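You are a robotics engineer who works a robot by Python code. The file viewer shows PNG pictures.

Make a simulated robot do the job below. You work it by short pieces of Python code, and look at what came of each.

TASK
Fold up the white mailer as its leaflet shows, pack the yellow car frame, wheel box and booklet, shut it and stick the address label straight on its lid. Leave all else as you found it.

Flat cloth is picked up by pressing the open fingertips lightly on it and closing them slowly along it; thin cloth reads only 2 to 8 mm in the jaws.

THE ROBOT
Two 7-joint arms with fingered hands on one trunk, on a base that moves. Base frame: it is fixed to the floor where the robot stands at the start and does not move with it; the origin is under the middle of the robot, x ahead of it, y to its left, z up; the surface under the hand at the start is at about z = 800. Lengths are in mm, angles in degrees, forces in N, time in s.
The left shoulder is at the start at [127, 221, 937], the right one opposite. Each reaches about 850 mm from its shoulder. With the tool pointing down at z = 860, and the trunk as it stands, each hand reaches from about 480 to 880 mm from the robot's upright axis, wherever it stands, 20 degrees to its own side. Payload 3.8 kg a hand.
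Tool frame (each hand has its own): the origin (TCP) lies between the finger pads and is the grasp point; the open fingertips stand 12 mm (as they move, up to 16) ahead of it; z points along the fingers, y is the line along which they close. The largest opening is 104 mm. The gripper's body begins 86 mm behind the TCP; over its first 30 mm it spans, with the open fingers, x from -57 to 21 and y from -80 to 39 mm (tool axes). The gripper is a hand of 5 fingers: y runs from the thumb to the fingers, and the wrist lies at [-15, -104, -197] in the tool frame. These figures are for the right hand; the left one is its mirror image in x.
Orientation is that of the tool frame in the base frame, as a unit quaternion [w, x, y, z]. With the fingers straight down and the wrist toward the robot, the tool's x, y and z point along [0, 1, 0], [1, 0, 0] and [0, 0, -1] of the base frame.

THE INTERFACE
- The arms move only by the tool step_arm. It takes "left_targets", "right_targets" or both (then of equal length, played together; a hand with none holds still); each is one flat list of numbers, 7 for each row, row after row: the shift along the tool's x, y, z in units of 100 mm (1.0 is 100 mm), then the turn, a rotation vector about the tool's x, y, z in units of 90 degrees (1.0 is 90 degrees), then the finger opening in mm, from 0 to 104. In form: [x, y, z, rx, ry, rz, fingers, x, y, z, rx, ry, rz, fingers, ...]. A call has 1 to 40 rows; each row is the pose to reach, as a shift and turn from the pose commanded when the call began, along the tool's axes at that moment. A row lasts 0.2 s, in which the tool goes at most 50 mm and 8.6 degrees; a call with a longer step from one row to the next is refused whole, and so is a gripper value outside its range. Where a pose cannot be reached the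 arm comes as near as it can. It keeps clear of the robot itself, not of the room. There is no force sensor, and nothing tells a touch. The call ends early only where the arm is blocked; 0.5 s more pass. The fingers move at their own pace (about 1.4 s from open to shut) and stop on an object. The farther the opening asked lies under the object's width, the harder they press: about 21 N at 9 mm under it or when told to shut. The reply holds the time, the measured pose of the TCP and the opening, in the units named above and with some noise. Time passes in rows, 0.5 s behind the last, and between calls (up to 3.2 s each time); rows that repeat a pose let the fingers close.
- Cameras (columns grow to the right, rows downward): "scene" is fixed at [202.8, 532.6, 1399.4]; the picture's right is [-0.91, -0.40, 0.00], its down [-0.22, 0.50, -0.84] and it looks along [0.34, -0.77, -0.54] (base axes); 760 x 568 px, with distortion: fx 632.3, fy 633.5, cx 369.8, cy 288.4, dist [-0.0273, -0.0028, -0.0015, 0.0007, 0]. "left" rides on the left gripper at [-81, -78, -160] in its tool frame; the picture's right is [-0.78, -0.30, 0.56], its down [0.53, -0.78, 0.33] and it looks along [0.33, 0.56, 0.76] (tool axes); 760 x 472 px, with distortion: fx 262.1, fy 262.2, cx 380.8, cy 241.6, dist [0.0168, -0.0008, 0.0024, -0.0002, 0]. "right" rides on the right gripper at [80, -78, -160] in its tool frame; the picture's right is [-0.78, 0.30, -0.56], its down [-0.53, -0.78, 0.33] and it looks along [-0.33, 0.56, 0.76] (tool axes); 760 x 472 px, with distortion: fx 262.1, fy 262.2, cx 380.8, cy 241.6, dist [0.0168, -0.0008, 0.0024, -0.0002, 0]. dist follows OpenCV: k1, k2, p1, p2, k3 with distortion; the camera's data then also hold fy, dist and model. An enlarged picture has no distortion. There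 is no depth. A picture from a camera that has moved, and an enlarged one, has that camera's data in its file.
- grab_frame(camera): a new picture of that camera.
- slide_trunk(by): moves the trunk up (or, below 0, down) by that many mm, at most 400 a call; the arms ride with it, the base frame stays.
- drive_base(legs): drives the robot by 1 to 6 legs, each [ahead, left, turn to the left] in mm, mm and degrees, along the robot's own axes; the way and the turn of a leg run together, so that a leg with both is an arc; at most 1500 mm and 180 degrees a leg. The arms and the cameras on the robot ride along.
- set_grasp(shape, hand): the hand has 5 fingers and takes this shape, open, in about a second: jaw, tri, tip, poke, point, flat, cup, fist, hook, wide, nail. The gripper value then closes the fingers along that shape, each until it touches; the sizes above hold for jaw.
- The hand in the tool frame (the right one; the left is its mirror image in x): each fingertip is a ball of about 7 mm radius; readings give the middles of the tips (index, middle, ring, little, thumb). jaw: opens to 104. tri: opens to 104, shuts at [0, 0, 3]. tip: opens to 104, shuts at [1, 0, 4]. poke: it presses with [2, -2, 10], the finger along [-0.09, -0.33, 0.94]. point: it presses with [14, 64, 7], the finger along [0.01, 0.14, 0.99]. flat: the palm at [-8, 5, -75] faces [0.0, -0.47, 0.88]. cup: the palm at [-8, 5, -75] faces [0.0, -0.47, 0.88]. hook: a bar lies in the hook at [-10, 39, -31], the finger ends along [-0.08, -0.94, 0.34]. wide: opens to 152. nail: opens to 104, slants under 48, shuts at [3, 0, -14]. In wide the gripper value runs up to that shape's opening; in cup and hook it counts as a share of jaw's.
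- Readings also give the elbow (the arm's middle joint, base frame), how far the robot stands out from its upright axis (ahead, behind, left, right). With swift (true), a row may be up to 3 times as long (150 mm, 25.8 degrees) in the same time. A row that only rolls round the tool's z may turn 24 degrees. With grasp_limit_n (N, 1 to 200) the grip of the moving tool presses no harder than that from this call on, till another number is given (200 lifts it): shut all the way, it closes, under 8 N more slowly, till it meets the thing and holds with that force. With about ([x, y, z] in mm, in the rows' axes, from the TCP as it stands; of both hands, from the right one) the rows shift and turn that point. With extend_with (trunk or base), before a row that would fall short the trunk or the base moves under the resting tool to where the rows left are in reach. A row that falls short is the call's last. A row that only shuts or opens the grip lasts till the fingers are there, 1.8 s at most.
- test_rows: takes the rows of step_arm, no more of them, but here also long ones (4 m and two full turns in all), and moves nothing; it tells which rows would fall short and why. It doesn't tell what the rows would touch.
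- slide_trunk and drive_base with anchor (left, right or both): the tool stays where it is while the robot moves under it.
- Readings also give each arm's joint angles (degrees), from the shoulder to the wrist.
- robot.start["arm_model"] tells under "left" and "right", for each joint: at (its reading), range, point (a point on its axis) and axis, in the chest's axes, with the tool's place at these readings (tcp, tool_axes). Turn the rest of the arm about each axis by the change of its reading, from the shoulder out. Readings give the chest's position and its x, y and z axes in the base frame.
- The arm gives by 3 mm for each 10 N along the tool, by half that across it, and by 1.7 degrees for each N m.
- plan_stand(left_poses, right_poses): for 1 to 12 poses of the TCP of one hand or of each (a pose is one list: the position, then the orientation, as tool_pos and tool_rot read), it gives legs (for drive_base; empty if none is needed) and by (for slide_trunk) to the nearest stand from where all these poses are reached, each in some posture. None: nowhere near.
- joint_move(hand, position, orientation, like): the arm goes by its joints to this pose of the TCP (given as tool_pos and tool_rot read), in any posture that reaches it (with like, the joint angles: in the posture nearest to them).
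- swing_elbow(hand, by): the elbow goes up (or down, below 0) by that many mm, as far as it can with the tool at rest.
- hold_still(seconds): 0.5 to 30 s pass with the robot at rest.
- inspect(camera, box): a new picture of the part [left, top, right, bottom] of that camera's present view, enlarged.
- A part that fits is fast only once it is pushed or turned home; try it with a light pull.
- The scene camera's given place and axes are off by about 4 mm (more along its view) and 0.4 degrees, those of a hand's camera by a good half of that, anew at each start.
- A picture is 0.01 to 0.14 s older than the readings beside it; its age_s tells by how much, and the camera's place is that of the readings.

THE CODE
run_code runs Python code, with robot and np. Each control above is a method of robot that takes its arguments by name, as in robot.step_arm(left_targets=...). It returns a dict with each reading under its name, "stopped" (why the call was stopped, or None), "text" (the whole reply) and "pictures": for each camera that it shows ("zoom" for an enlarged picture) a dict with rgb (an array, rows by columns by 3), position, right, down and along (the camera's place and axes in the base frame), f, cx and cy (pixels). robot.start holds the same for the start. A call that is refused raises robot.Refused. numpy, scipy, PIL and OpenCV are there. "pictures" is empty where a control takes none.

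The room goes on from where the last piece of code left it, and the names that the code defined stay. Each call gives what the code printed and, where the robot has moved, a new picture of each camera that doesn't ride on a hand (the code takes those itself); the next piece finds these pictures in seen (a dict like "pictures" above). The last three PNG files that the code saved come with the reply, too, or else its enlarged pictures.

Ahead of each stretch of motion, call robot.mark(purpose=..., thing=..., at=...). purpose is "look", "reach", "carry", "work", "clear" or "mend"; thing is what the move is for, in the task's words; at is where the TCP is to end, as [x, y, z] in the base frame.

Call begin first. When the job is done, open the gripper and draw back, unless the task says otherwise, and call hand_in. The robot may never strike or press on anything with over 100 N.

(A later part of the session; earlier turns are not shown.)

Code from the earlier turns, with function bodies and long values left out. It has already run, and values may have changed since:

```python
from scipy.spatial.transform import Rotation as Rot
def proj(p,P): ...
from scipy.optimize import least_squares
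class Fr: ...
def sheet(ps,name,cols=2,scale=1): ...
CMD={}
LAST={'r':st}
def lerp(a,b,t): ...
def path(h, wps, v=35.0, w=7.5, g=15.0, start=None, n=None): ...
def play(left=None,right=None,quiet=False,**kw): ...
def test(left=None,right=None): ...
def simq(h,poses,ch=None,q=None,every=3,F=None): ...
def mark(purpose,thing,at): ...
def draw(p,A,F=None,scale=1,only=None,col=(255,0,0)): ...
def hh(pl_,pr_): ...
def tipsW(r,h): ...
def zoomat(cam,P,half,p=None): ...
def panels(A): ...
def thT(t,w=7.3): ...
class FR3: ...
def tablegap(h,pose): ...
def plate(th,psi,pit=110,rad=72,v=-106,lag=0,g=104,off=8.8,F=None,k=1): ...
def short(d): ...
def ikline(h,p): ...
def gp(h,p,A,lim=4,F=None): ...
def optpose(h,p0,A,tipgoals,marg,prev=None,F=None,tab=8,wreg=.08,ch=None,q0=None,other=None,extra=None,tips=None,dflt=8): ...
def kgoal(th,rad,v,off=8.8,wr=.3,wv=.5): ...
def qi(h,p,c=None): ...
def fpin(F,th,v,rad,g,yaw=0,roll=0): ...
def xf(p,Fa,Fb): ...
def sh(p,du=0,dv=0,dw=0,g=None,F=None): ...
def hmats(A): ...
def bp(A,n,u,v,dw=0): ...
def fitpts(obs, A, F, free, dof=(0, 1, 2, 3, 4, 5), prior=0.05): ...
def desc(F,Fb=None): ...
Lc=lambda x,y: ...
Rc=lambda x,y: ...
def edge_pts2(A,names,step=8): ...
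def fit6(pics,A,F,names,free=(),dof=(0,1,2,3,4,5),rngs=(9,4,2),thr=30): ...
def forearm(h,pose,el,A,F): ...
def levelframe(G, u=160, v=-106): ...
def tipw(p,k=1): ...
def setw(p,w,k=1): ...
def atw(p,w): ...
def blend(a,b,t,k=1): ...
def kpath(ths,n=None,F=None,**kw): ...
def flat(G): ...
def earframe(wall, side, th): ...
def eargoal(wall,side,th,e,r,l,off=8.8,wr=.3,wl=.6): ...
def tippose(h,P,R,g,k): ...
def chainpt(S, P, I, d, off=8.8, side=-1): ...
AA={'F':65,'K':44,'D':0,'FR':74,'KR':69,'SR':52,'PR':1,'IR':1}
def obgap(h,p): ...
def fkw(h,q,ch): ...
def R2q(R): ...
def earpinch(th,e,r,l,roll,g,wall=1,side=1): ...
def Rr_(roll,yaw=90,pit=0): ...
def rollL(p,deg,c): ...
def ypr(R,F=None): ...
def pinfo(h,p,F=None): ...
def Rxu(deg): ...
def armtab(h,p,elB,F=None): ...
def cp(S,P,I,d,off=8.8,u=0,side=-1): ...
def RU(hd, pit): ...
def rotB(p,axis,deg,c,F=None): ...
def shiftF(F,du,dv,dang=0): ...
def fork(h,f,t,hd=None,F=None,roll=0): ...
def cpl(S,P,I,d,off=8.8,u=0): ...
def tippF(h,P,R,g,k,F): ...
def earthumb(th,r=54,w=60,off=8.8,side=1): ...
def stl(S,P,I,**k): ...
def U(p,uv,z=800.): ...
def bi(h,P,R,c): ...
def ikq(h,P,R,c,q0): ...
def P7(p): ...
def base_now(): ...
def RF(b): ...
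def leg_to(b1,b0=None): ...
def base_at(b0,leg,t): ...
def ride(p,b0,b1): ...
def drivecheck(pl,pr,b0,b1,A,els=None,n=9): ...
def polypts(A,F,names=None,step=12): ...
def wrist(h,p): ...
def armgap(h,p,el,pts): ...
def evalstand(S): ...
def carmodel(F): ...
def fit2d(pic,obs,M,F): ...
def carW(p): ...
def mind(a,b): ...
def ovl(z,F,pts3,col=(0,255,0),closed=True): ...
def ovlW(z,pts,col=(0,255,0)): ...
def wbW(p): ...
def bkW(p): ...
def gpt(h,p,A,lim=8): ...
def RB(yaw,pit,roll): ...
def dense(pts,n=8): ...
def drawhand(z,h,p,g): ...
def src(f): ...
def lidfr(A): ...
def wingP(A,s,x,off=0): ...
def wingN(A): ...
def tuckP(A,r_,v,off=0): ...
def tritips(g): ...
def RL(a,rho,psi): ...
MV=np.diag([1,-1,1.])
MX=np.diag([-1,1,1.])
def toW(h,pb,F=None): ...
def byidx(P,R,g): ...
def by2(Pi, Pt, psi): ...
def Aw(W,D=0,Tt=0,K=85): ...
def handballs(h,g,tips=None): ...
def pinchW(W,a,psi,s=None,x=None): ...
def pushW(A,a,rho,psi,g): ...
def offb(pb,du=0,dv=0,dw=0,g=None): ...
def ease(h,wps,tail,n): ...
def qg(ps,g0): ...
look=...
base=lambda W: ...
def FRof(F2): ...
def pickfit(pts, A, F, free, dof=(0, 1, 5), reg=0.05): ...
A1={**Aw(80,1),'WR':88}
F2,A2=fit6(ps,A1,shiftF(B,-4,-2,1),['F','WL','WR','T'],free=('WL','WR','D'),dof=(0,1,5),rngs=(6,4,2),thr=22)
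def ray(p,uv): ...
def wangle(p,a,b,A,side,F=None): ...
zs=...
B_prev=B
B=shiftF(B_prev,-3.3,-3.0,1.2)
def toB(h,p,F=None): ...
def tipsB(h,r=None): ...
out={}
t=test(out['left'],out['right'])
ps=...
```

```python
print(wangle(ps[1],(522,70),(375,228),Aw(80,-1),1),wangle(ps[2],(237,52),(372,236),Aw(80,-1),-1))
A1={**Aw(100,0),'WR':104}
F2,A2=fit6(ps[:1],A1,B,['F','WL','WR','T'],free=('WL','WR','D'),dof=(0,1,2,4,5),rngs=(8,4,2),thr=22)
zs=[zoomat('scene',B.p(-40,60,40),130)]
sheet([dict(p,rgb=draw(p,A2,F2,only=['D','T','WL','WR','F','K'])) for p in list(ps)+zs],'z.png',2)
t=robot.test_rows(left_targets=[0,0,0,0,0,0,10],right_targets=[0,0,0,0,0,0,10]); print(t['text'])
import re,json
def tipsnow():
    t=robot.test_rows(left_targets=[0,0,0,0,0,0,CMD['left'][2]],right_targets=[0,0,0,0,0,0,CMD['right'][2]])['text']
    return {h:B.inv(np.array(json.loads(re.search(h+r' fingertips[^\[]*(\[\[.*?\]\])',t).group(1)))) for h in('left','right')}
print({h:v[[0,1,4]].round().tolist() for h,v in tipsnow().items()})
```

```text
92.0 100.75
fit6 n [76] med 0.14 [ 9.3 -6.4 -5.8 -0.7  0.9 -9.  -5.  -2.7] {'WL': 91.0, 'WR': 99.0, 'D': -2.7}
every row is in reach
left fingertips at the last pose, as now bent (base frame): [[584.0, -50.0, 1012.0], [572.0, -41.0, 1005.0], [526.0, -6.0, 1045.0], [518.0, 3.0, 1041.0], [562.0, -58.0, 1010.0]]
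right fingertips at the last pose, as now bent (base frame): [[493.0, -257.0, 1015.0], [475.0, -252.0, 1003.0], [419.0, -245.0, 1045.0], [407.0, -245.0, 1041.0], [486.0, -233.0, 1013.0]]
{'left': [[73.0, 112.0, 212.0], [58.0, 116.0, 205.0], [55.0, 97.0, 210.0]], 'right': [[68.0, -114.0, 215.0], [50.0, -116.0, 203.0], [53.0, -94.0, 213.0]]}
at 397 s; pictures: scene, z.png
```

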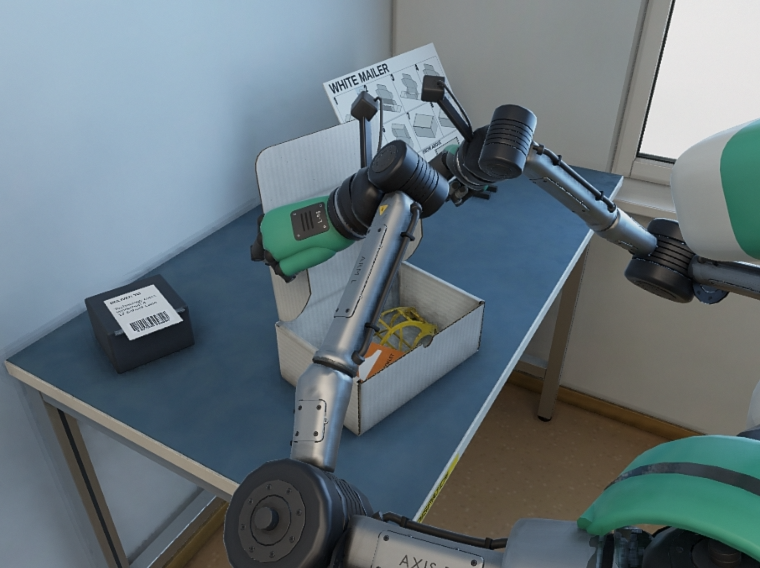

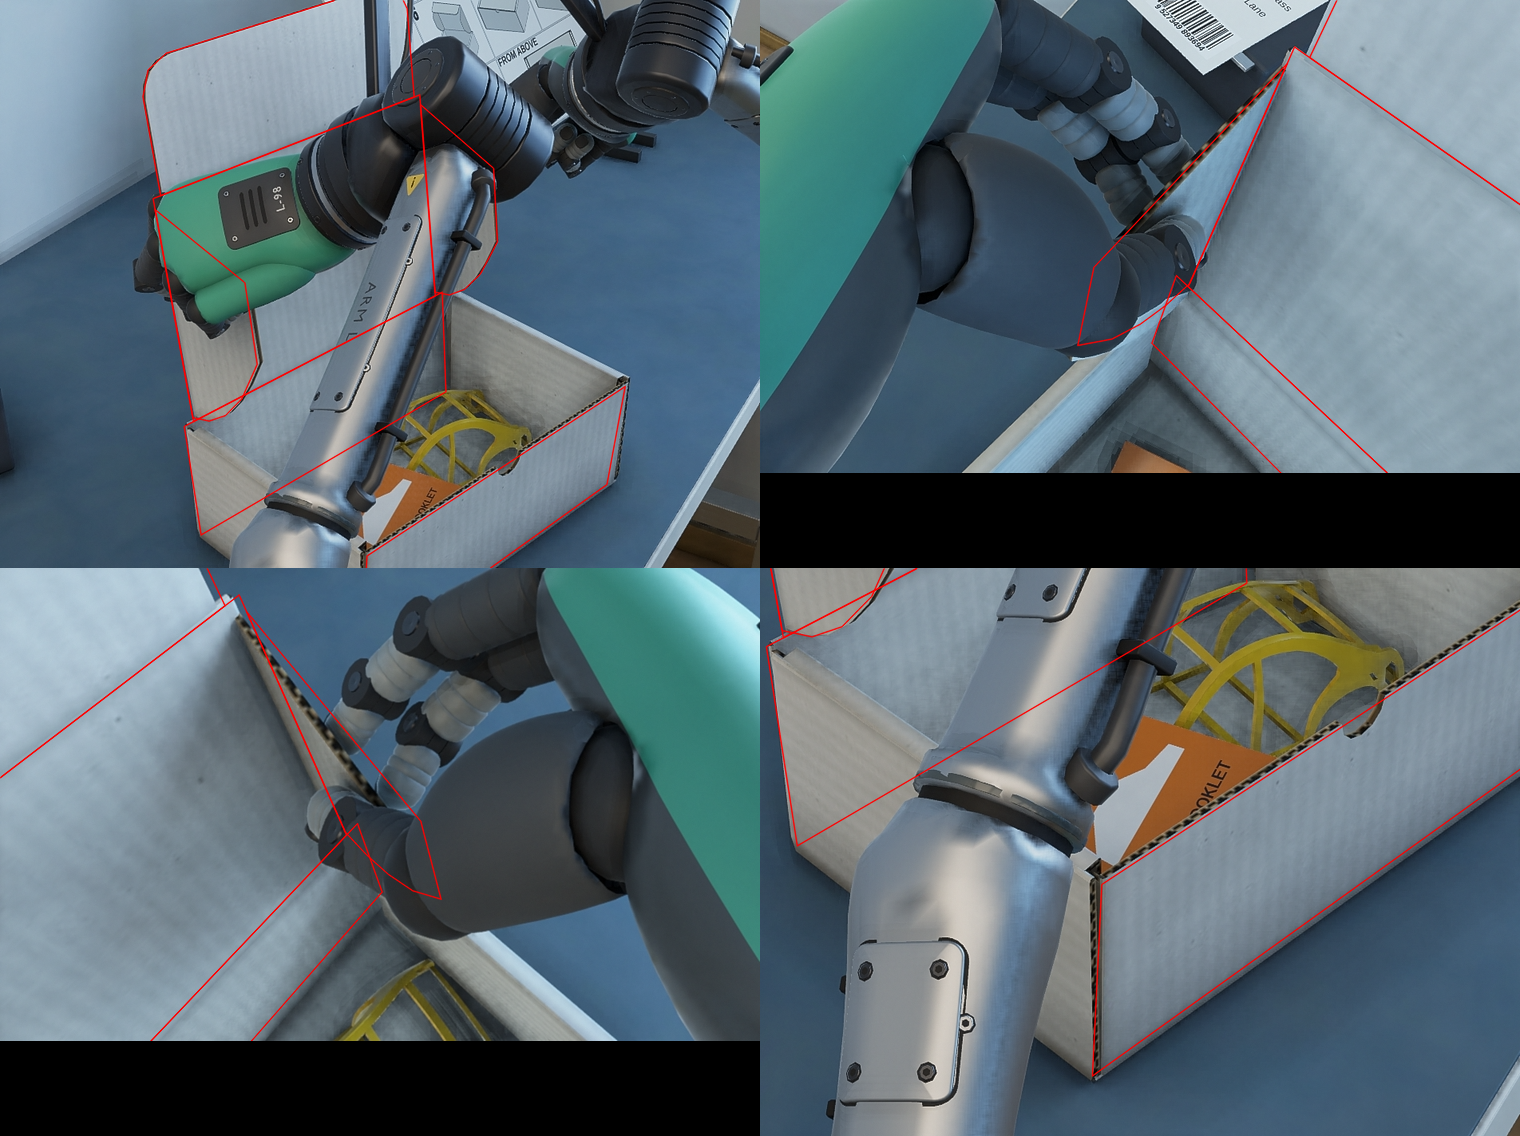

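```python
def cidx(h):
    c=toB(h,CMD[h]); return c[0]+c[1]@tritips(c[2])[0]
print(cidx('left'),cidx('right'))
SI,XI=122,33
print(wingP(Aw(98,-1),SI,XI,8.6),wingP(Aw(98,2),SI,XI,8.6))
# D,K,a,rho,psi,g
rowsB=[(-1,85,62,0,49,18),(0,85,59,0,48,27),(1,85,54,0,46,36),(1.5,85,47,0,44,45),(2,85,39.5,0,42,54),(3,85,32,0,40,62),(4,85,24.5,1,38,69),(5.5,85,17,3,36,76),(7.5,85.5,10,6,35,82),(10,86,4,11,34,88),(13,86.5,-1,17,33,88)]
def mkseq(h,rowsB,vend,rb,vramp=None):
    c0=cidx(h);n=len(rowsB);out=[];As=[]
    for i,(D,K,a,rho,psi,g) in enumerate(rowsB):
        A=Aw(98,D,0,K);P=wingP(A,SI,XI,8.6);H=lidfr(A)[0];rad=(P-H)*[1,0,1];rad/=np.linalg.norm(rad)
        t=(i+1)/n
        P=P-rad*rb*min(1,2*t)+(c0-wingP(Aw(98,-1),SI,XI,8.6))*[1,0,1]*max(0,1-2*t)
        P[1]=c0[1]+(vend-c0[1])*min(1,1.3*t)
        out.append(byidx(P,RL(a,rho,psi),g));As.append(A)
    return out,As
sl,As=mkseq('left',rowsB,cidx('left')[1]-4.5,1.5);sr,_=mkseq('right',rowsB,cidx('right')[1]-1.5,1.5)
for pb,A in zip(sl,As):
    # judge clearances with the hand pushed back out to where the tip really is
    q_=(pb[0]+[0,wingP(A,SI,XI,8.6)[1]-(pb[0]+pb[1]@tritips(pb[2])[0])[1],0],pb[1],pb[2])
    print(A['D'],(pb[0]+pb[1]@tritips(pb[2])[0]).round(1),gp('left',toW('left',q_),A,7))
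Lb=[toW('left',p) for p in sl];Rb=[toW('right',p) for p in sr]
test(Lb,Rb);simq('right',Rb,every=3)
```

```text
[ 73.05426072 111.16757646 213.52468756] [ 67.89529798 115.11873264 213.52468756]
[ 66.06252227 117.37359306 214.38645133] [ 59.55588711 117.37359306 213.1195238 ]
-1 [ 71.8 110.6 213.4] {'f1-WL': 6, 'f0-WL': -1, 'th-WL': 2}
0 [ 68.4 110.1 212.9] {'f0-WL': -1, 'th-WL': 6}
1 [ 65.1 109.6 212.4] {'f0-WL': -1}
1.5 [ 62.8 109.  212.1] {'f0-WL': -1}
2 [ 60.5 108.5 211.7] {'f0-WL': -1}
3 [ 57.8 108.  211.2] {'f0-WL': 0}
4 [ 55.6 107.4 210.6] {'f0-WL': 0}
5.5 [ 52.5 106.9 209.8] {'f0-WL': 0}
7.5 [ 46.5 106.7 208.2] {'f0-WL': 0}
10 [ 39.6 106.7 206. ] {'f0-WL': 0}
13 [ 31.8 106.7 203.1] {'f0-WL': 0}
every row is in reach
left fingertips at the last pose, as now bent (base frame): [[510.0, -24.0, 1013.0], [508.0, -10.0, 1004.0], [528.0, 52.0, 1028.0], [530.0, 63.0, 1021.0], [492.0, -9.0, 1016.0]]
right fingertips at the last pose, as now bent (base frame): [[425.0, -227.0, 1017.0], [410.0, -236.0, 1002.0], [384.0, -295.0, 1028.0], [377.0, -304.0, 1021.0], [401.0, -223.0, 1020.0]]
0 [82, 22, -46, 104, 15, -110, 113] 0.0 0.0 [-251. -312.  156.]
3 [74, 30, -40, 114, 23, -97, 106] 0.0 0.0 [-279. -350.  131.]
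6 [63, 39, -27, 118, 45, -77, 88] 0.0 0.0 [-323. -395.  110.]
9 [63, 40, -19, 107, 74, -79, 67] 0.0 0.0 [-326. -399.  113.]
10 [65, 38, -18, 101, 81, -84, 64] 0.0 0.0 [-318. -394.  118.]
at 397 s; pictures: scene
```

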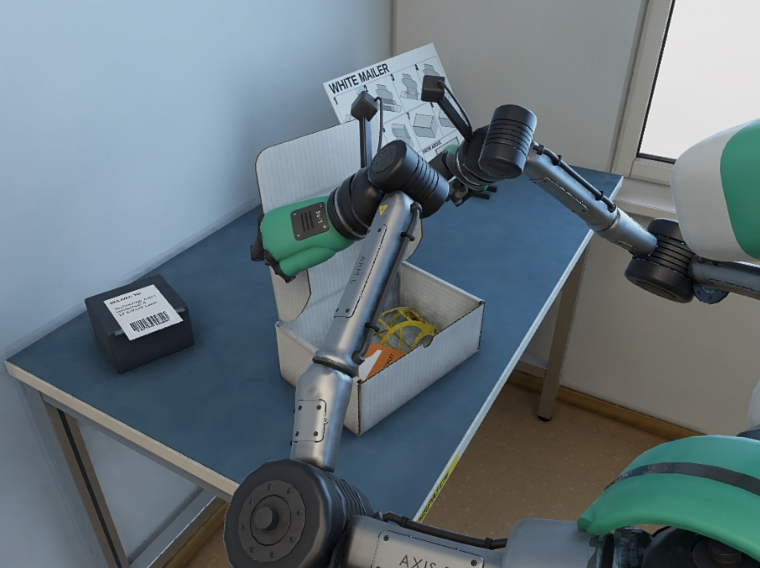

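```python
CT={'left':(122,30.5),'right':(122,35.)}
def mkseq(h,rowsB,vend,rb):
    c0=cidx(h);n=len(rowsB);out=[];As=[];s_,x_=CT[h]
    for i,(D,K,a,rho,psi,g) in enumerate(rowsB):
        A=Aw(98,D,0,K);P=wingP(A,s_,x_,8.6);H=lidfr(A)[0];rad=(P-H)*[1,0,1];rad/=np.linalg.norm(rad)
        t=(i+1)/n
        P=P-rad*rb*min(1,2*t)+(c0-wingP(Aw(98,-1),s_,x_,8.6))*[1,0,1]*max(0,1-2*t)
        P[1]=c0[1]+(vend-c0[1])*min(1,1.3*t)
        out.append(byidx(P,RL(a,rho,psi),g));As.append(A)
    return out,As
sl,As=mkseq('left',rowsB,cidx('left')[1]-4,1.5);sr,_=mkseq('right',rowsB,cidx('right')[1]-1.5,1.5)
Lb=[toW('left',p) for p in sl];Rb=[toW('right',p) for p in sr]
mark('work','white mailer: hold the wings in and start the lid down',Rb[-1][0])
r=play(Lb,Rb)
ps=look(As[-1],B,c=(40,110,165),half=130)
for h in('left','right'): print(h,cidx(h).round(1),LAST['r'][h+'_fingertips'][:2])
```

```text
left uvw [-16.9 118.5 215.4] err [-0.9  2.2  1.9] ang 0.3 open 89.5 q [68, 47, -25, 103, 87, -76, 67] elb [-317.  422.  142.]
right uvw [ -21.7 -124.5  213.6] err [-1.5 -1.7  0.9] ang 0.2 open 89.5 q [66, 41, -20, 102, 83, -82, 65] elb [-323. -404.  123.]
left [[41.1, 110.1, 204.3], [29.4, 119.5, 192.0], [-67.5, 117.0, 228.6]] 89.5
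right [[35.5, -116.6, 202.8], [24.3, -125.7, 190.1], [-72.1, -123.5, 227.6]] 89.5
left [ 34.2 107.2 203.5] [[-9.4, 58.8, 3.1], [8.4, 51.0, 3.5]]
right [ 29.8 113.6 202.7] [[9.1, 58.0, 2.3], [-8.7, 50.9, 3.2]]
at 400 s; pictures: scene, z.png
```

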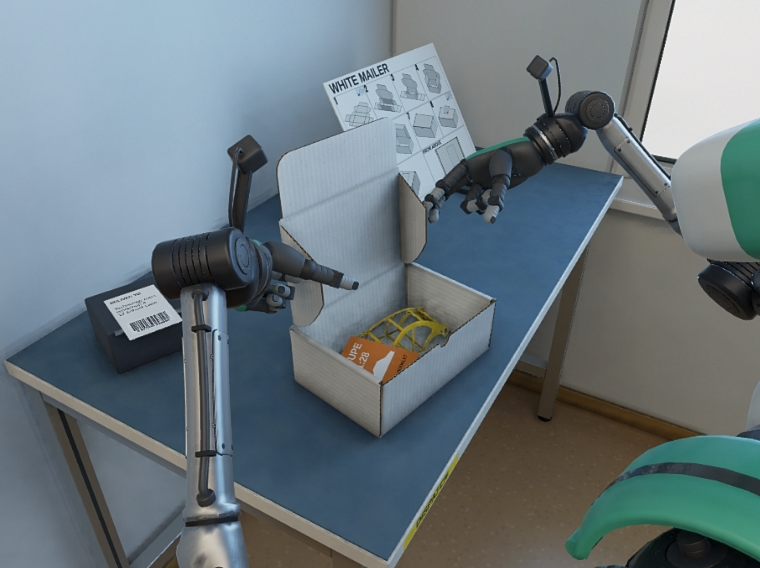

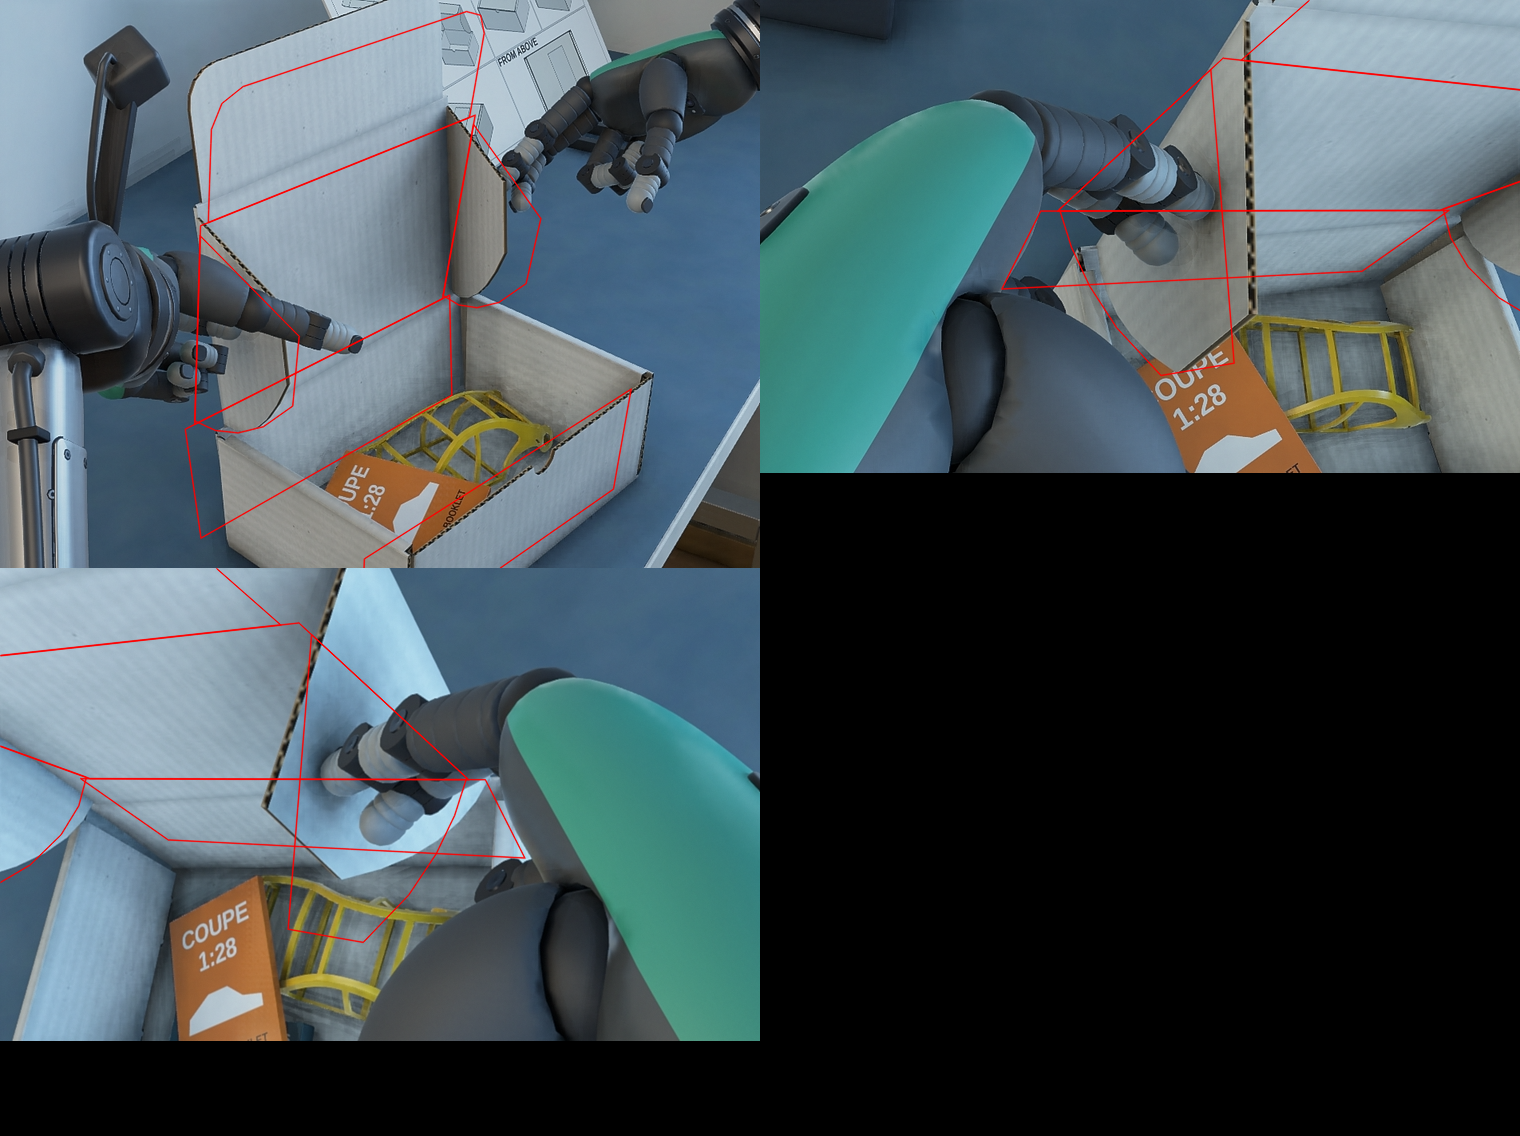

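```python
sc,zl,zr=ps
def corner(n,i): return lambda A:panels(A)[n][i]
pts=[(sc,(652,375),corner('F',1)),(sc,(640,477),corner('F',0)),(sc,(412,553),corner('F',2)),(sc,(196,207),corner('D',2)),(sc,(449,107),corner('WR',1)),(sc,(506,181),corner('WR',2)),(sc,(506,250),corner('WR',3)),(sc,(289,382),corner('WL',3)),(sc,(228,546),corner('K',3)),(sc,(218,433),corner('K',2)),
 (zl,(492,315),corner('WL',2)),(zl,(418,372),corner('WL',3)),(zl,(488,22),corner('WL',1)),(zr,(265,238),corner('WR',2)),(zr,(341,310),corner('WR',3))]
F2,A2=pickfit(pts,Aw(98,0),shiftF(B,-20,0,3),('WL','WR','D','K'),dof=(0,1,5))
F2,A2=pickfit(pts,Aw(98,0),shiftF(B,-20,0,3),('WL','WR','D'),dof=(0,1,2,3,4,5))
sheet([dict(p,rgb=draw(p,A2,F2,only=['D','T','WL','WR','F','K'])) for p in ps],'z.png',2)
def contact(h,A,F,r=None):
    X=F.inv(tipsW(r or LAST['r'],h)[0]);A_={**A,'WL':A['WL' if h=='left' else 'WR']}
    if h=='right': X=X*[1,-1,1]
    return least_squares(lambda x:wingP(A_,*x)-X,[120,40,8]).x.round(1)
print(contact('left',A2,F2),contact('right',A2,F2))
```

```text
[  9.2 -17.9   0.8 -14.3  15.1  -0.6   1.6] {'WL': np.float64(83.7), 'WR': np.float64(113.1), 'D': np.float64(-0.6), 'K': np.float64(86.6)} [1.1 1.  3.9 0.7 2.  0.9 0.1 1.  0.8 2.5 0.6 1.3 0.3 1.7 1.3 0.6 2.6 2.7
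 0.4 0.2 0.4 0.6 0.4 0.1 3.3 1.3 0.1 1.7 0.2 1.2]
[  6.2 -15.8   1.6   0.5   0.9   0.9 -14.   14.5   2.3] {'WL': np.float64(84.0), 'WR': np.float64(112.5), 'D': np.float64(2.3)} [1.6 0.3 2.6 0.2 2.6 0.7 0.1 1.7 0.2 1.6 0.6 0.4 0.8 2.6 0.9 0.2 2.9 0.9
 2.2 0.2 0.1 0.6 0.6 0.1 3.1 1.7 0.8 2.  0.1 1.2]
[111.7  33.8   6.2] [110.7  54.1  10.7]
at 400 s; pictures: z.png
```

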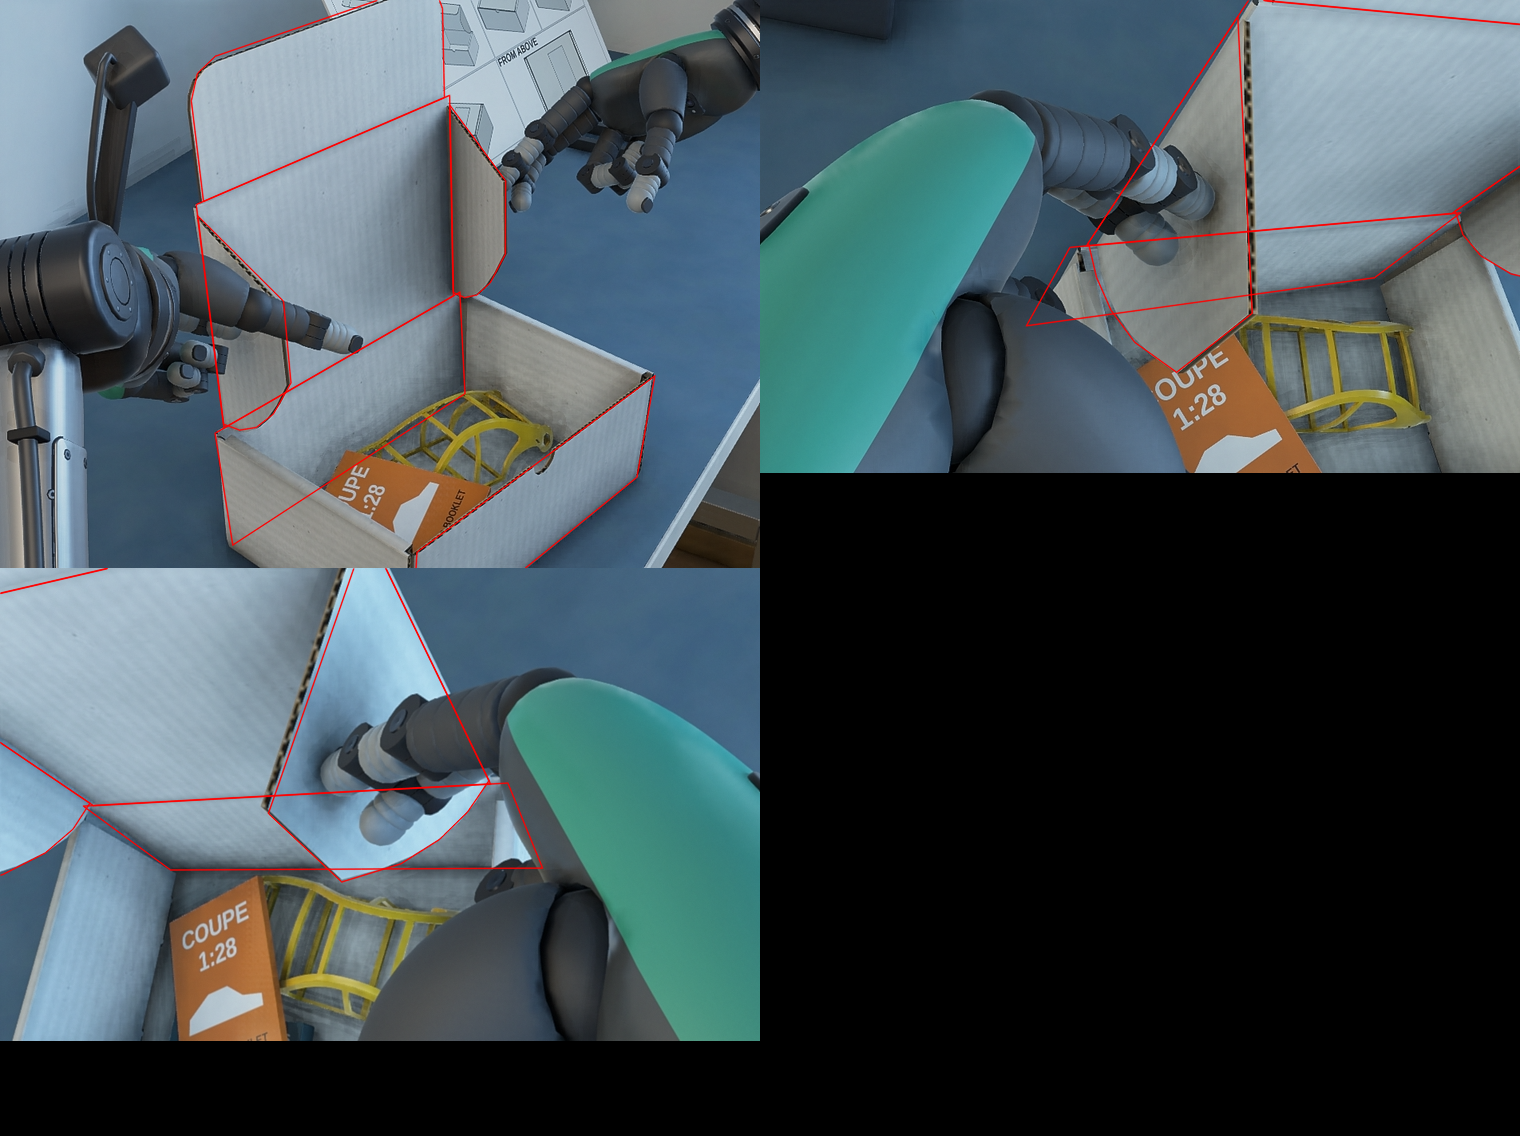

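```python
B=shiftF(shiftF(B,-20,0,3),8,-17,0.85)
print(desc(B) if callable(desc) else '', B.inv(np.r_[LAST['r']['robot x, y, heading'][:2],800]))
def Ab(WL,WR,D=1,Tt=0,K=85): return {**AA,'WL':WL,'WR':WR,'D':D,'T':Tt,'K':K}
def side(A,h): return {**A,'WL':A['WL' if h=='left' else 'WR']}
RT,VT=56,88
def tuckN(A): return tuckP(A,0,0,1)-tuckP(A,0,0,0)
def pinchT(Tt,rho,psi,g=0,D=1,K=85,r_=None,v=None):
    A=Aw(45,D,Tt,K); return (tuckP(A,r_ or RT,v or VT),RL(0,rho,psi),g)
preT=pinchT(0,-33,22,52,v=140)
Rel={};RelA=[]
for h,W0,W1 in(('left',84,36),('right',113,48)):
    c=toB(h,CMD[h]);c0=cidx(h);s_,x_={'left':(112,34),'right':(111,54)}[h]
    d0=c0-wingP(Aw(W0,1),s_,x_,8.6); wps=[]
    for t in(.25,.5,.75,1):
        W=W0+(W1-W0)*t; P=wingP(Aw(W,1),s_,x_,8.6)+d0*(1-t)+[0,0,3*t]
        Rm=lerp(c,preT,0.3*t)[1]; wps.append(byidx(P,Rm,88))
    mid=lerp(wps[-1],preT,0.5); mid=(mid[0]+[0,28,12],mid[1],70)
    ps_=[toW(h,p) for p in wps]
    ps_+=path(h,[toW(h,mid),toW(h,preT)],v=22,w=7.5,g=12,start=ps_[-1],n=6)
    Rel[h]=qg(ps_,88)
    for i,p in enumerate(Rel[h]):
        W=W0+(W1-W0)*min(1,(i+1)/4)+(4 if i>2 else 0)
        print(h,i,B.inv(p[0]).round(),round(p[2]),gp(h,p,Aw(W,1),10))
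test(Rel['left'],Rel['right'])
for h in('left','right'):
    q=simq(h,Rel[h],every=9)
    fold=[pinchT(Tt,rho,22,4) for Tt,rho in[(0,-33),(20,-48),(40,-60),(65,-68),(92,-74)]]
    simq(h,[toW(h,p) for p in fold],q=q,every=1)
for (Tt,rho) in[(0,-33),(20,-48),(40,-60),(65,-68),(92,-74)]:
    print(Tt,gp('left',toW('left',pinchT(Tt,rho,22,8 if Tt<50 else 3)),Aw(42,1,Tt),12),gp('left',toW('left',pinchT(Tt,rho,22,3)),Aw(55,1,Tt),12))
```

```text
origin [0. 0. 0.] rot(u,v,w) [0. 0. 0.]
None [-582.56058778   58.82273334    0.        ]
left 0 [  9. 141. 211.] 88 {'f1-WL': 2, 'f0-WL': -6}
left 1 [ 15. 148. 208.] 88 {'f1-WL': 3, 'f0-WL': -5}
left 2 [ 23. 154. 204.] 88 {'f1-WL': 4, 'f0-WL': -3}
left 3 [ 31. 158. 201.] 88 {'f1-WL': 8, 'f0-WL': 2}
left 4 [ 42. 164. 220.] 82 {}
left 5 [ 53. 170. 240.] 77 {}
left 6 [ 64. 176. 259.] 71 {}
left 7 [ 76. 167. 274.] 65 {}
left 8 [ 89. 153. 287.] 58 {}
left 9 [102. 140. 301.] 52 {}
right 0 [ -16. -121.  210.] 88 {'f1-WR': 9, 'f0-WR': 0}
right 1 [ -12. -137.  208.] 88 {'f1-WR': 7, 'f0-WR': -1}
right 2 [  -3. -151.  205.] 88 {'f1-WR': 6, 'f0-WR': -1}
right 3 [   9. -163.  202.] 88 {'f0-WR': 3}
right 4 [  24. -168.  221.] 82 {}
right 5 [  39. -174.  241.] 77 {}
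right 6 [  53. -179.  260.] 71 {}
right 7 [  69. -168.  274.] 65 {}
right 8 [  86. -154.  288.] 58 {}
right 9 [ 102. -140.  301.] 52 {}
every row is in reach
left fingertips at the last pose, as now bent (base frame): [[638.0, -55.0, 1136.0], [643.0, -52.0, 1121.0], [614.0, 23.0, 1095.0], [621.0, 31.0, 1087.0], [557.0, -25.0, 1071.0]]
right fingertips at the last pose, as now bent (base frame): [[551.0, -309.0, 1138.0], [553.0, -316.0, 1120.0], [484.0, -357.0, 1095.0], [484.0, -368.0, 1087.0], [467.0, -285.0, 1071.0]]
0 [65, 48, -24, 104, 87, -73, 64] 0.0 0.0 [-286.  467.  137.]
9 [61, 35, -15, 95, 85, -41, 23] 0.0 0.0 [-269.  419.  100.]
0 [64, 31, -20, 96, 76, -39, 31] 0.0 0.0 [-255.  395.   99.]
1 [56, 28, -16, 100, 84, -31, 8] 0.0 0.0 [-275.  388.   68.]
2 [49, 21, -9, 102, 95, -32, -18] 0.0 0.0 [-292.  360.   36.]
3 [43, 15, -4, 103, 102, -37, -37] 0.0 0.0 [-312.  333.   12.]
4 [40, 9, -1, 101, 108, -43, -52] 0.0 0.0 [-327.  309.   -2.]
0 [62, 42, -17, 102, 85, -79, 60] 0.0 0.0 [-349. -372.  118.]
9 [69, 24, -8, 76, 93, -57, 5] 0.0 0.0 [-291. -300.  112.]
0 [68, 21, -11, 81, 88, -53, 10] 0.0 0.0 [-287. -284.  104.]
1 [61, 17, -5, 86, 94, -50, -10] 0.0 0.0 [-302. -266.   72.]
2 [56, 12, 0, 88, 101, -52, -28] 0.0 0.0 [-313. -244.   49.]
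3 [51, 8, 4, 89, 106, -56, -41] 0.0 0.0 [-326. -227.   31.]
4 [48, 5, 6, 87, 110, -60, -52] 0.0 0.0 [-334. -212.   20.]
0 {'f1-T': 6, 'f0-T': -4, 'th-T': -1} {'f1-T': 4, 'f0-T': -6, 'th-T': -3}
20 {'f1-T': 6, 'f0-T': -3, 'th-T': 0} {'f1-T': 3, 'f0-T': -5, 'th-T': -2}
40 {'f1-T': 5, 'f0-T': -2, 'th-T': 1} {'f1-T': 3, 'f0-T': -4, 'th-T': -1}
65 {'f1-T': 1, 'f0-T': -1, 'th-T': 0} {'f1-T': 1, 'f0-T': -1, 'th-T': 0}
92 {'f1-T': -3, 'f0-T': 1, 'th-T': 0, 'f3-WL': 9} {'f1-T': -3, 'f0-T': 1, 'th-T': 0, 'f2-WL': 11, 'f3-WL': 10}
at 400 s; pictures: scene
```

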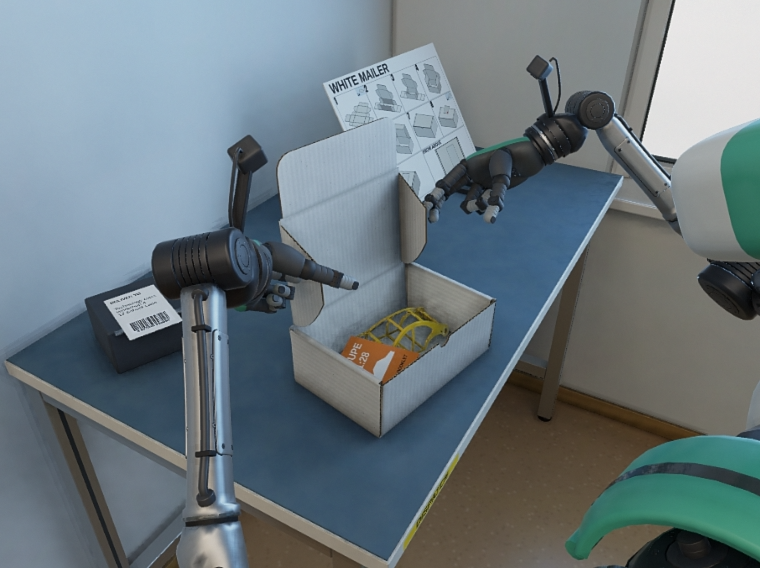

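```python
PSI=42
def pinchT2(Tt,rho,psi=None,D=1,K=85):
    A=Aw(45,D,Tt,K);R=RL(0,rho,psi or PSI);N=tuckN(A)
    t=tritips(0)@R.T@N; k=t[:2].argmin(); cy=R[:,1]@N
    g=max(0,(17.2-(t[k]-t[2]))/cy); tt=tritips(g)@R.T
    off=-((tt[k]+tt[2])/2)@N
    return (tuckP(A,RT,VT,off),R,g)
preT=pinchT2(0,-33); preT=(preT[0]+[-4,42,22],preT[1],54)
Rel={}
for h,W0,W1 in(('left',84,36),('right',113,48)):
    c=toB(h,CMD[h]);c0=cidx(h);s_,x_={'left':(112,34),'right':(111,54)}[h]
    d0=c0-wingP(Aw(W0,1),s_,x_,8.6); wps=[]
    for t in(.25,.5,.75,1):
        W=W0+(W1-W0)*t; P=wingP(Aw(W,1),s_,x_,8.6)+d0*(1-t)+[0,0,3*t]
        Rm=lerp(c,preT,0.3*t)[1]; wps.append(byidx(P,Rm,88))
    mid=lerp(wps[-1],preT,0.5); mid=(mid[0]+[0,26,8],mid[1],70)
    ps_=[toW(h,p) for p in wps]
    ps_+=path(h,[toW(h,mid),toW(h,preT)],v=22,w=7.5,g=12,start=ps_[-1],n=6)
    Rel[h]=qg(ps_,88)
    print(h,[gp(h,p,Aw(W1+4,1),12) for p in Rel[h][4:]])
KT=[(0,-33),(20,-45),(40,-54),(65,-60),(90,-64)]
for h in('left','right'):
    q=simq(h,Rel[h],every=9)
    simq(h,[toW(h,pinchT2(*k)) for k in KT],q=q,every=2)
for k in KT: 
    pb=pinchT2(*k);print(k,pb[0].round(),round(pb[2],1),gp('left',toW('left',pb),Aw(50,1,k[0]),12),hh(toW('left',pb),toW('right',pb))[0])
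test(Rel['left'],Rel['right'])
```

```text
left [{'f0-WL': 10}, {}, {}, {}, {}, {}]
right [{}, {}, {}, {}, {}, {}]
0 [67, 48, -25, 104, 86, -74, 64] 0.0 0.0 [-284.  466.  140.]
9 [74, 41, -26, 101, 60, -50, 45] 0.0 0.0 [-253.  437.  152.]
0 [73, 36, -30, 102, 52, -49, 50] 0.0 0.0 [-244.  415.  139.]
2 [56, 39, -25, 115, 37, -30, 46] 0.0 0.0 [-288.  432.   88.]
4 [43, 38, -22, 119, 28, -16, 42] 0.0 0.0 [-330.  433.   50.]
0 [63, 43, -18, 102, 84, -80, 60] 0.0 0.0 [-348. -372.  121.]
9 [75, 31, -18, 87, 74, -56, 21] 0.0 0.0 [-294. -331.  145.]
0 [73, 29, -21, 90, 68, -53, 25] 0.0 0.0 [-291. -316.  131.]
2 [56, 31, -16, 104, 73, -34, 7] 0.0 0.0 [-339. -325.   73.]
4 [43, 28, -11, 108, 87, -27, -19] 0.0 0.0 [-380. -310.   30.]
(0, -33) [103.  88. 301.] 10.9 {'f1-T': 8, 'f0-T': 0, 'th-T': -1} 143
(20, -45) [ 83.  88. 299.] 7.8 {'f1-T': 6, 'f0-T': 0, 'th-T': -1} 143
(40, -54) [ 66.  88. 290.] 4.9 {'f1-T': 4, 'f0-T': 0, 'th-T': -1} 143
(65, -60) [ 49.  88. 272.] 2.3 {'f1-T': 0, 'f0-T': 0, 'th-T': -1} 143
(90, -64) [ 42.  88. 251.] 6.6 {'f1-T': 0, 'f0-T': 5, 'th-T': -1} 143
every row is in reach
left fingertips at the last pose, as now bent (base frame): [[632.0, -66.0, 1157.0], [638.0, -57.0, 1143.0], [596.0, 15.0, 1134.0], [602.0, 27.0, 1129.0], [551.0, -33.0, 1093.0]]
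right fingertips at the last pose, as now bent (base frame): [[553.0, -297.0, 1157.0], [552.0, -309.0, 1142.0], [474.0, -340.0, 1134.0], [471.0, -353.0, 1130.0], [468.0, -275.0, 1092.0]]
at 400 s; pictures: scene
```

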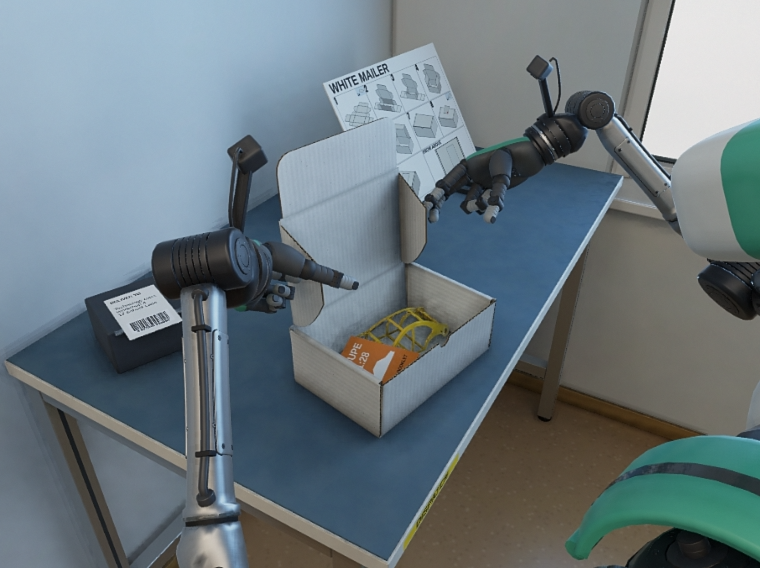

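```python
mark('reach','white mailer: tuck flap',Rel['right'][-1][0])
r=play(Rel['left'],Rel['right'])
A=Ab(44,54,0)
ps=look(A,B,c=(90,90,250),half=130)
F2,A2=fit6(ps,A,B,['F','WL','WR','T'],free=('WL','WR','D'),dof=(0,1,5),rngs=(12,6,3,2))
sheet([dict(p,rgb=draw(p,A2,F2,only=['D','T','WL','WR','F','K'])) for p in ps],'z.png',2)
```

```text
left uvw [ 99.2 130.9 323.7] err [0.5 0.9 1.2] ang 0.4 open 53.5 q [73, 41, -26, 102, 60, -50, 45] elb [-255.  439.  151.]
right uvw [  98.1 -127.5  322.1] err [-0.6  2.5 -0.4] ang 0.3 open 54.3 q [75, 31, -18, 88, 74, -56, 22] elb [-291. -329.  143.]
left [[124.3, 122.0, 344.8], [131.3, 133.8, 334.1], [71.4, 128.4, 302.8]] 53.5
right [[124.2, -117.5, 344.1], [131.4, -130.0, 332.3], [69.6, -125.2, 301.7]] 54.3
fit6 n [96, 22, 9] med 0.35 [-4.1 -0.4  1.1  4.8  5.4  1.3] {'WL': 48.8, 'WR': 59.4, 'D': 1.3}
at 403 s; pictures: scene, z.png
```

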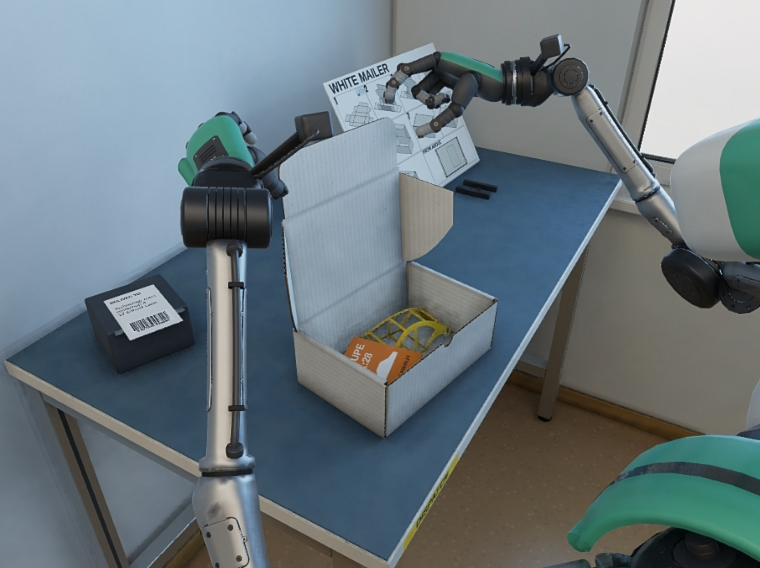

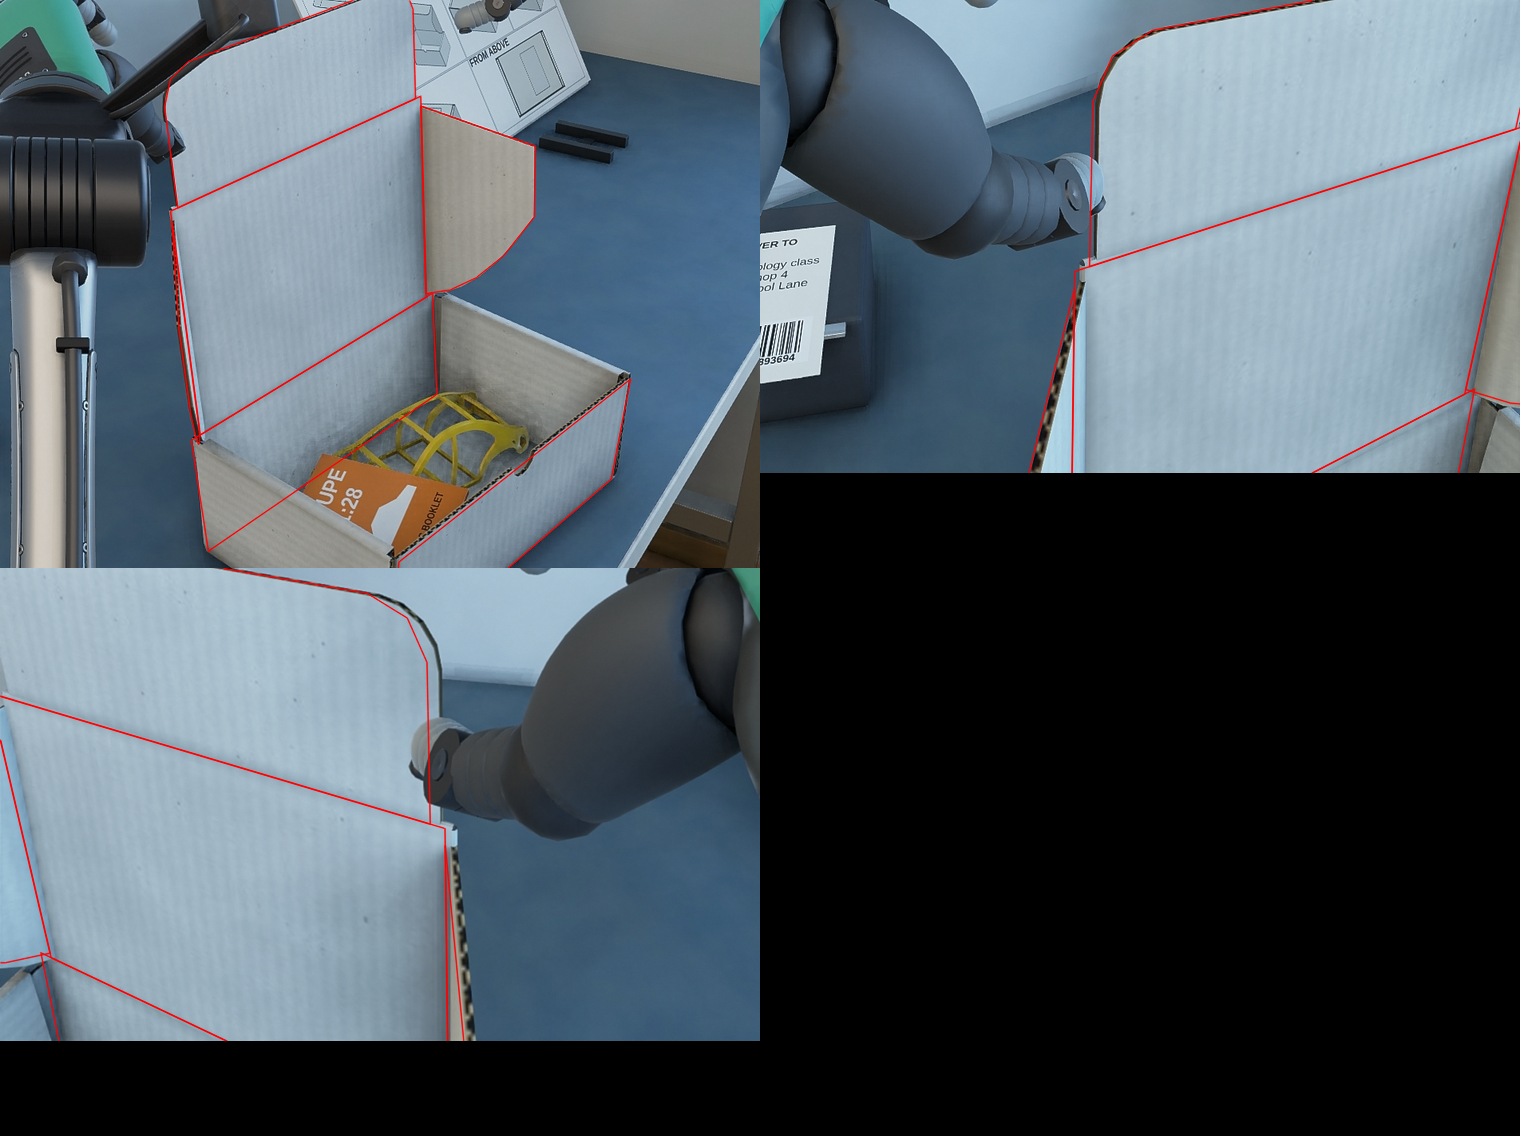

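```python
B=shiftF(B,-4.1,-2,1.1)
def tpose(Tt,g,bz):
    rho=np.interp(Tt,*zip(*KT)); A=Aw(45,1.3,Tt)
    off=np.interp(Tt,[0,40,65,90],[-1.8,-.8,0,-1.5])
    return (tuckP(A,RT,VT,off)+[0,0,bz],RL(0,rho,PSI),g)
p0=tpose(0,18,0)
seq=[tpose(*k) for k in[(2,0,0),(5,0,-.5),(8,0,-1),(11,0,-1.5),(15,0,-2),(21,0,-3),(28,0,-3.5),(36,0,-3.5),(45,0,-3.5)]]
O={}
for h in('left','right'):
    c=toB(h,CMD[h]); app=[(lerp(c,p0,t)[0],lerp(c,p0,t)[1],g) for t,g in((.35,48),(.7,36),(.92,26),(1,16))]
    print(h,[gp(h,toW(h,p),Aw(50,1.3),6) for p in app])
    O[h]=[toW(h,p) for p in app+seq]
t=test(O['left'],O['right'])
if t.startswith('every'):
    mark('work','white mailer: crease the tuck flap',O['right'][-1][0])
    r=play(O['left'],O['right'])
    A=Ab(49,59,1.3,42)
    ps=look(A,B,c=(75,80,260),half=110)
```

```text
left [{}, {}, {'f0-T': 3}, {'f0-T': -1, 'th-T': 4}]
right [{}, {}, {'f0-T': 3}, {'f0-T': -1, 'th-T': 4}]
every row is in reach
left fingertips at the last pose, as now bent (base frame): [[548.0, -84.0, 1113.0], [562.0, -75.0, 1104.0], [535.0, -9.0, 1088.0], [542.0, 2.0, 1085.0], [518.0, -67.0, 1053.0]]
right fingertips at the last pose, as now bent (base frame): [[500.0, -234.0, 1113.0], [506.0, -249.0, 1105.0], [446.0, -287.0, 1087.0], [445.0, -301.0, 1084.0], [465.0, -230.0, 1053.0]]
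left uvw [ 55.4  87.8 287.4] err [-4.2 -0.2  4.5] ang 0.6 open 4.3 q [53, 40, -24, 119, 30, -29, 52] elb [-286.  443.   82.]
right uvw [ 55.6 -86.5 286.6] err [-4.   1.5  3.7] ang 0.2 open 6.4 q [54, 32, -15, 106, 76, -33, 5] elb [-351. -319.   68.]
left [[58.3, 81.1, 295.4], [66.5, 96.2, 283.7], [51.2, 86.2, 284.0]] 4.3
right [[58.1, -79.6, 297.0], [64.7, -93.5, 284.0], [50.5, -84.2, 283.8]] 6.4
at 406 s; pictures: scene, z.png
```

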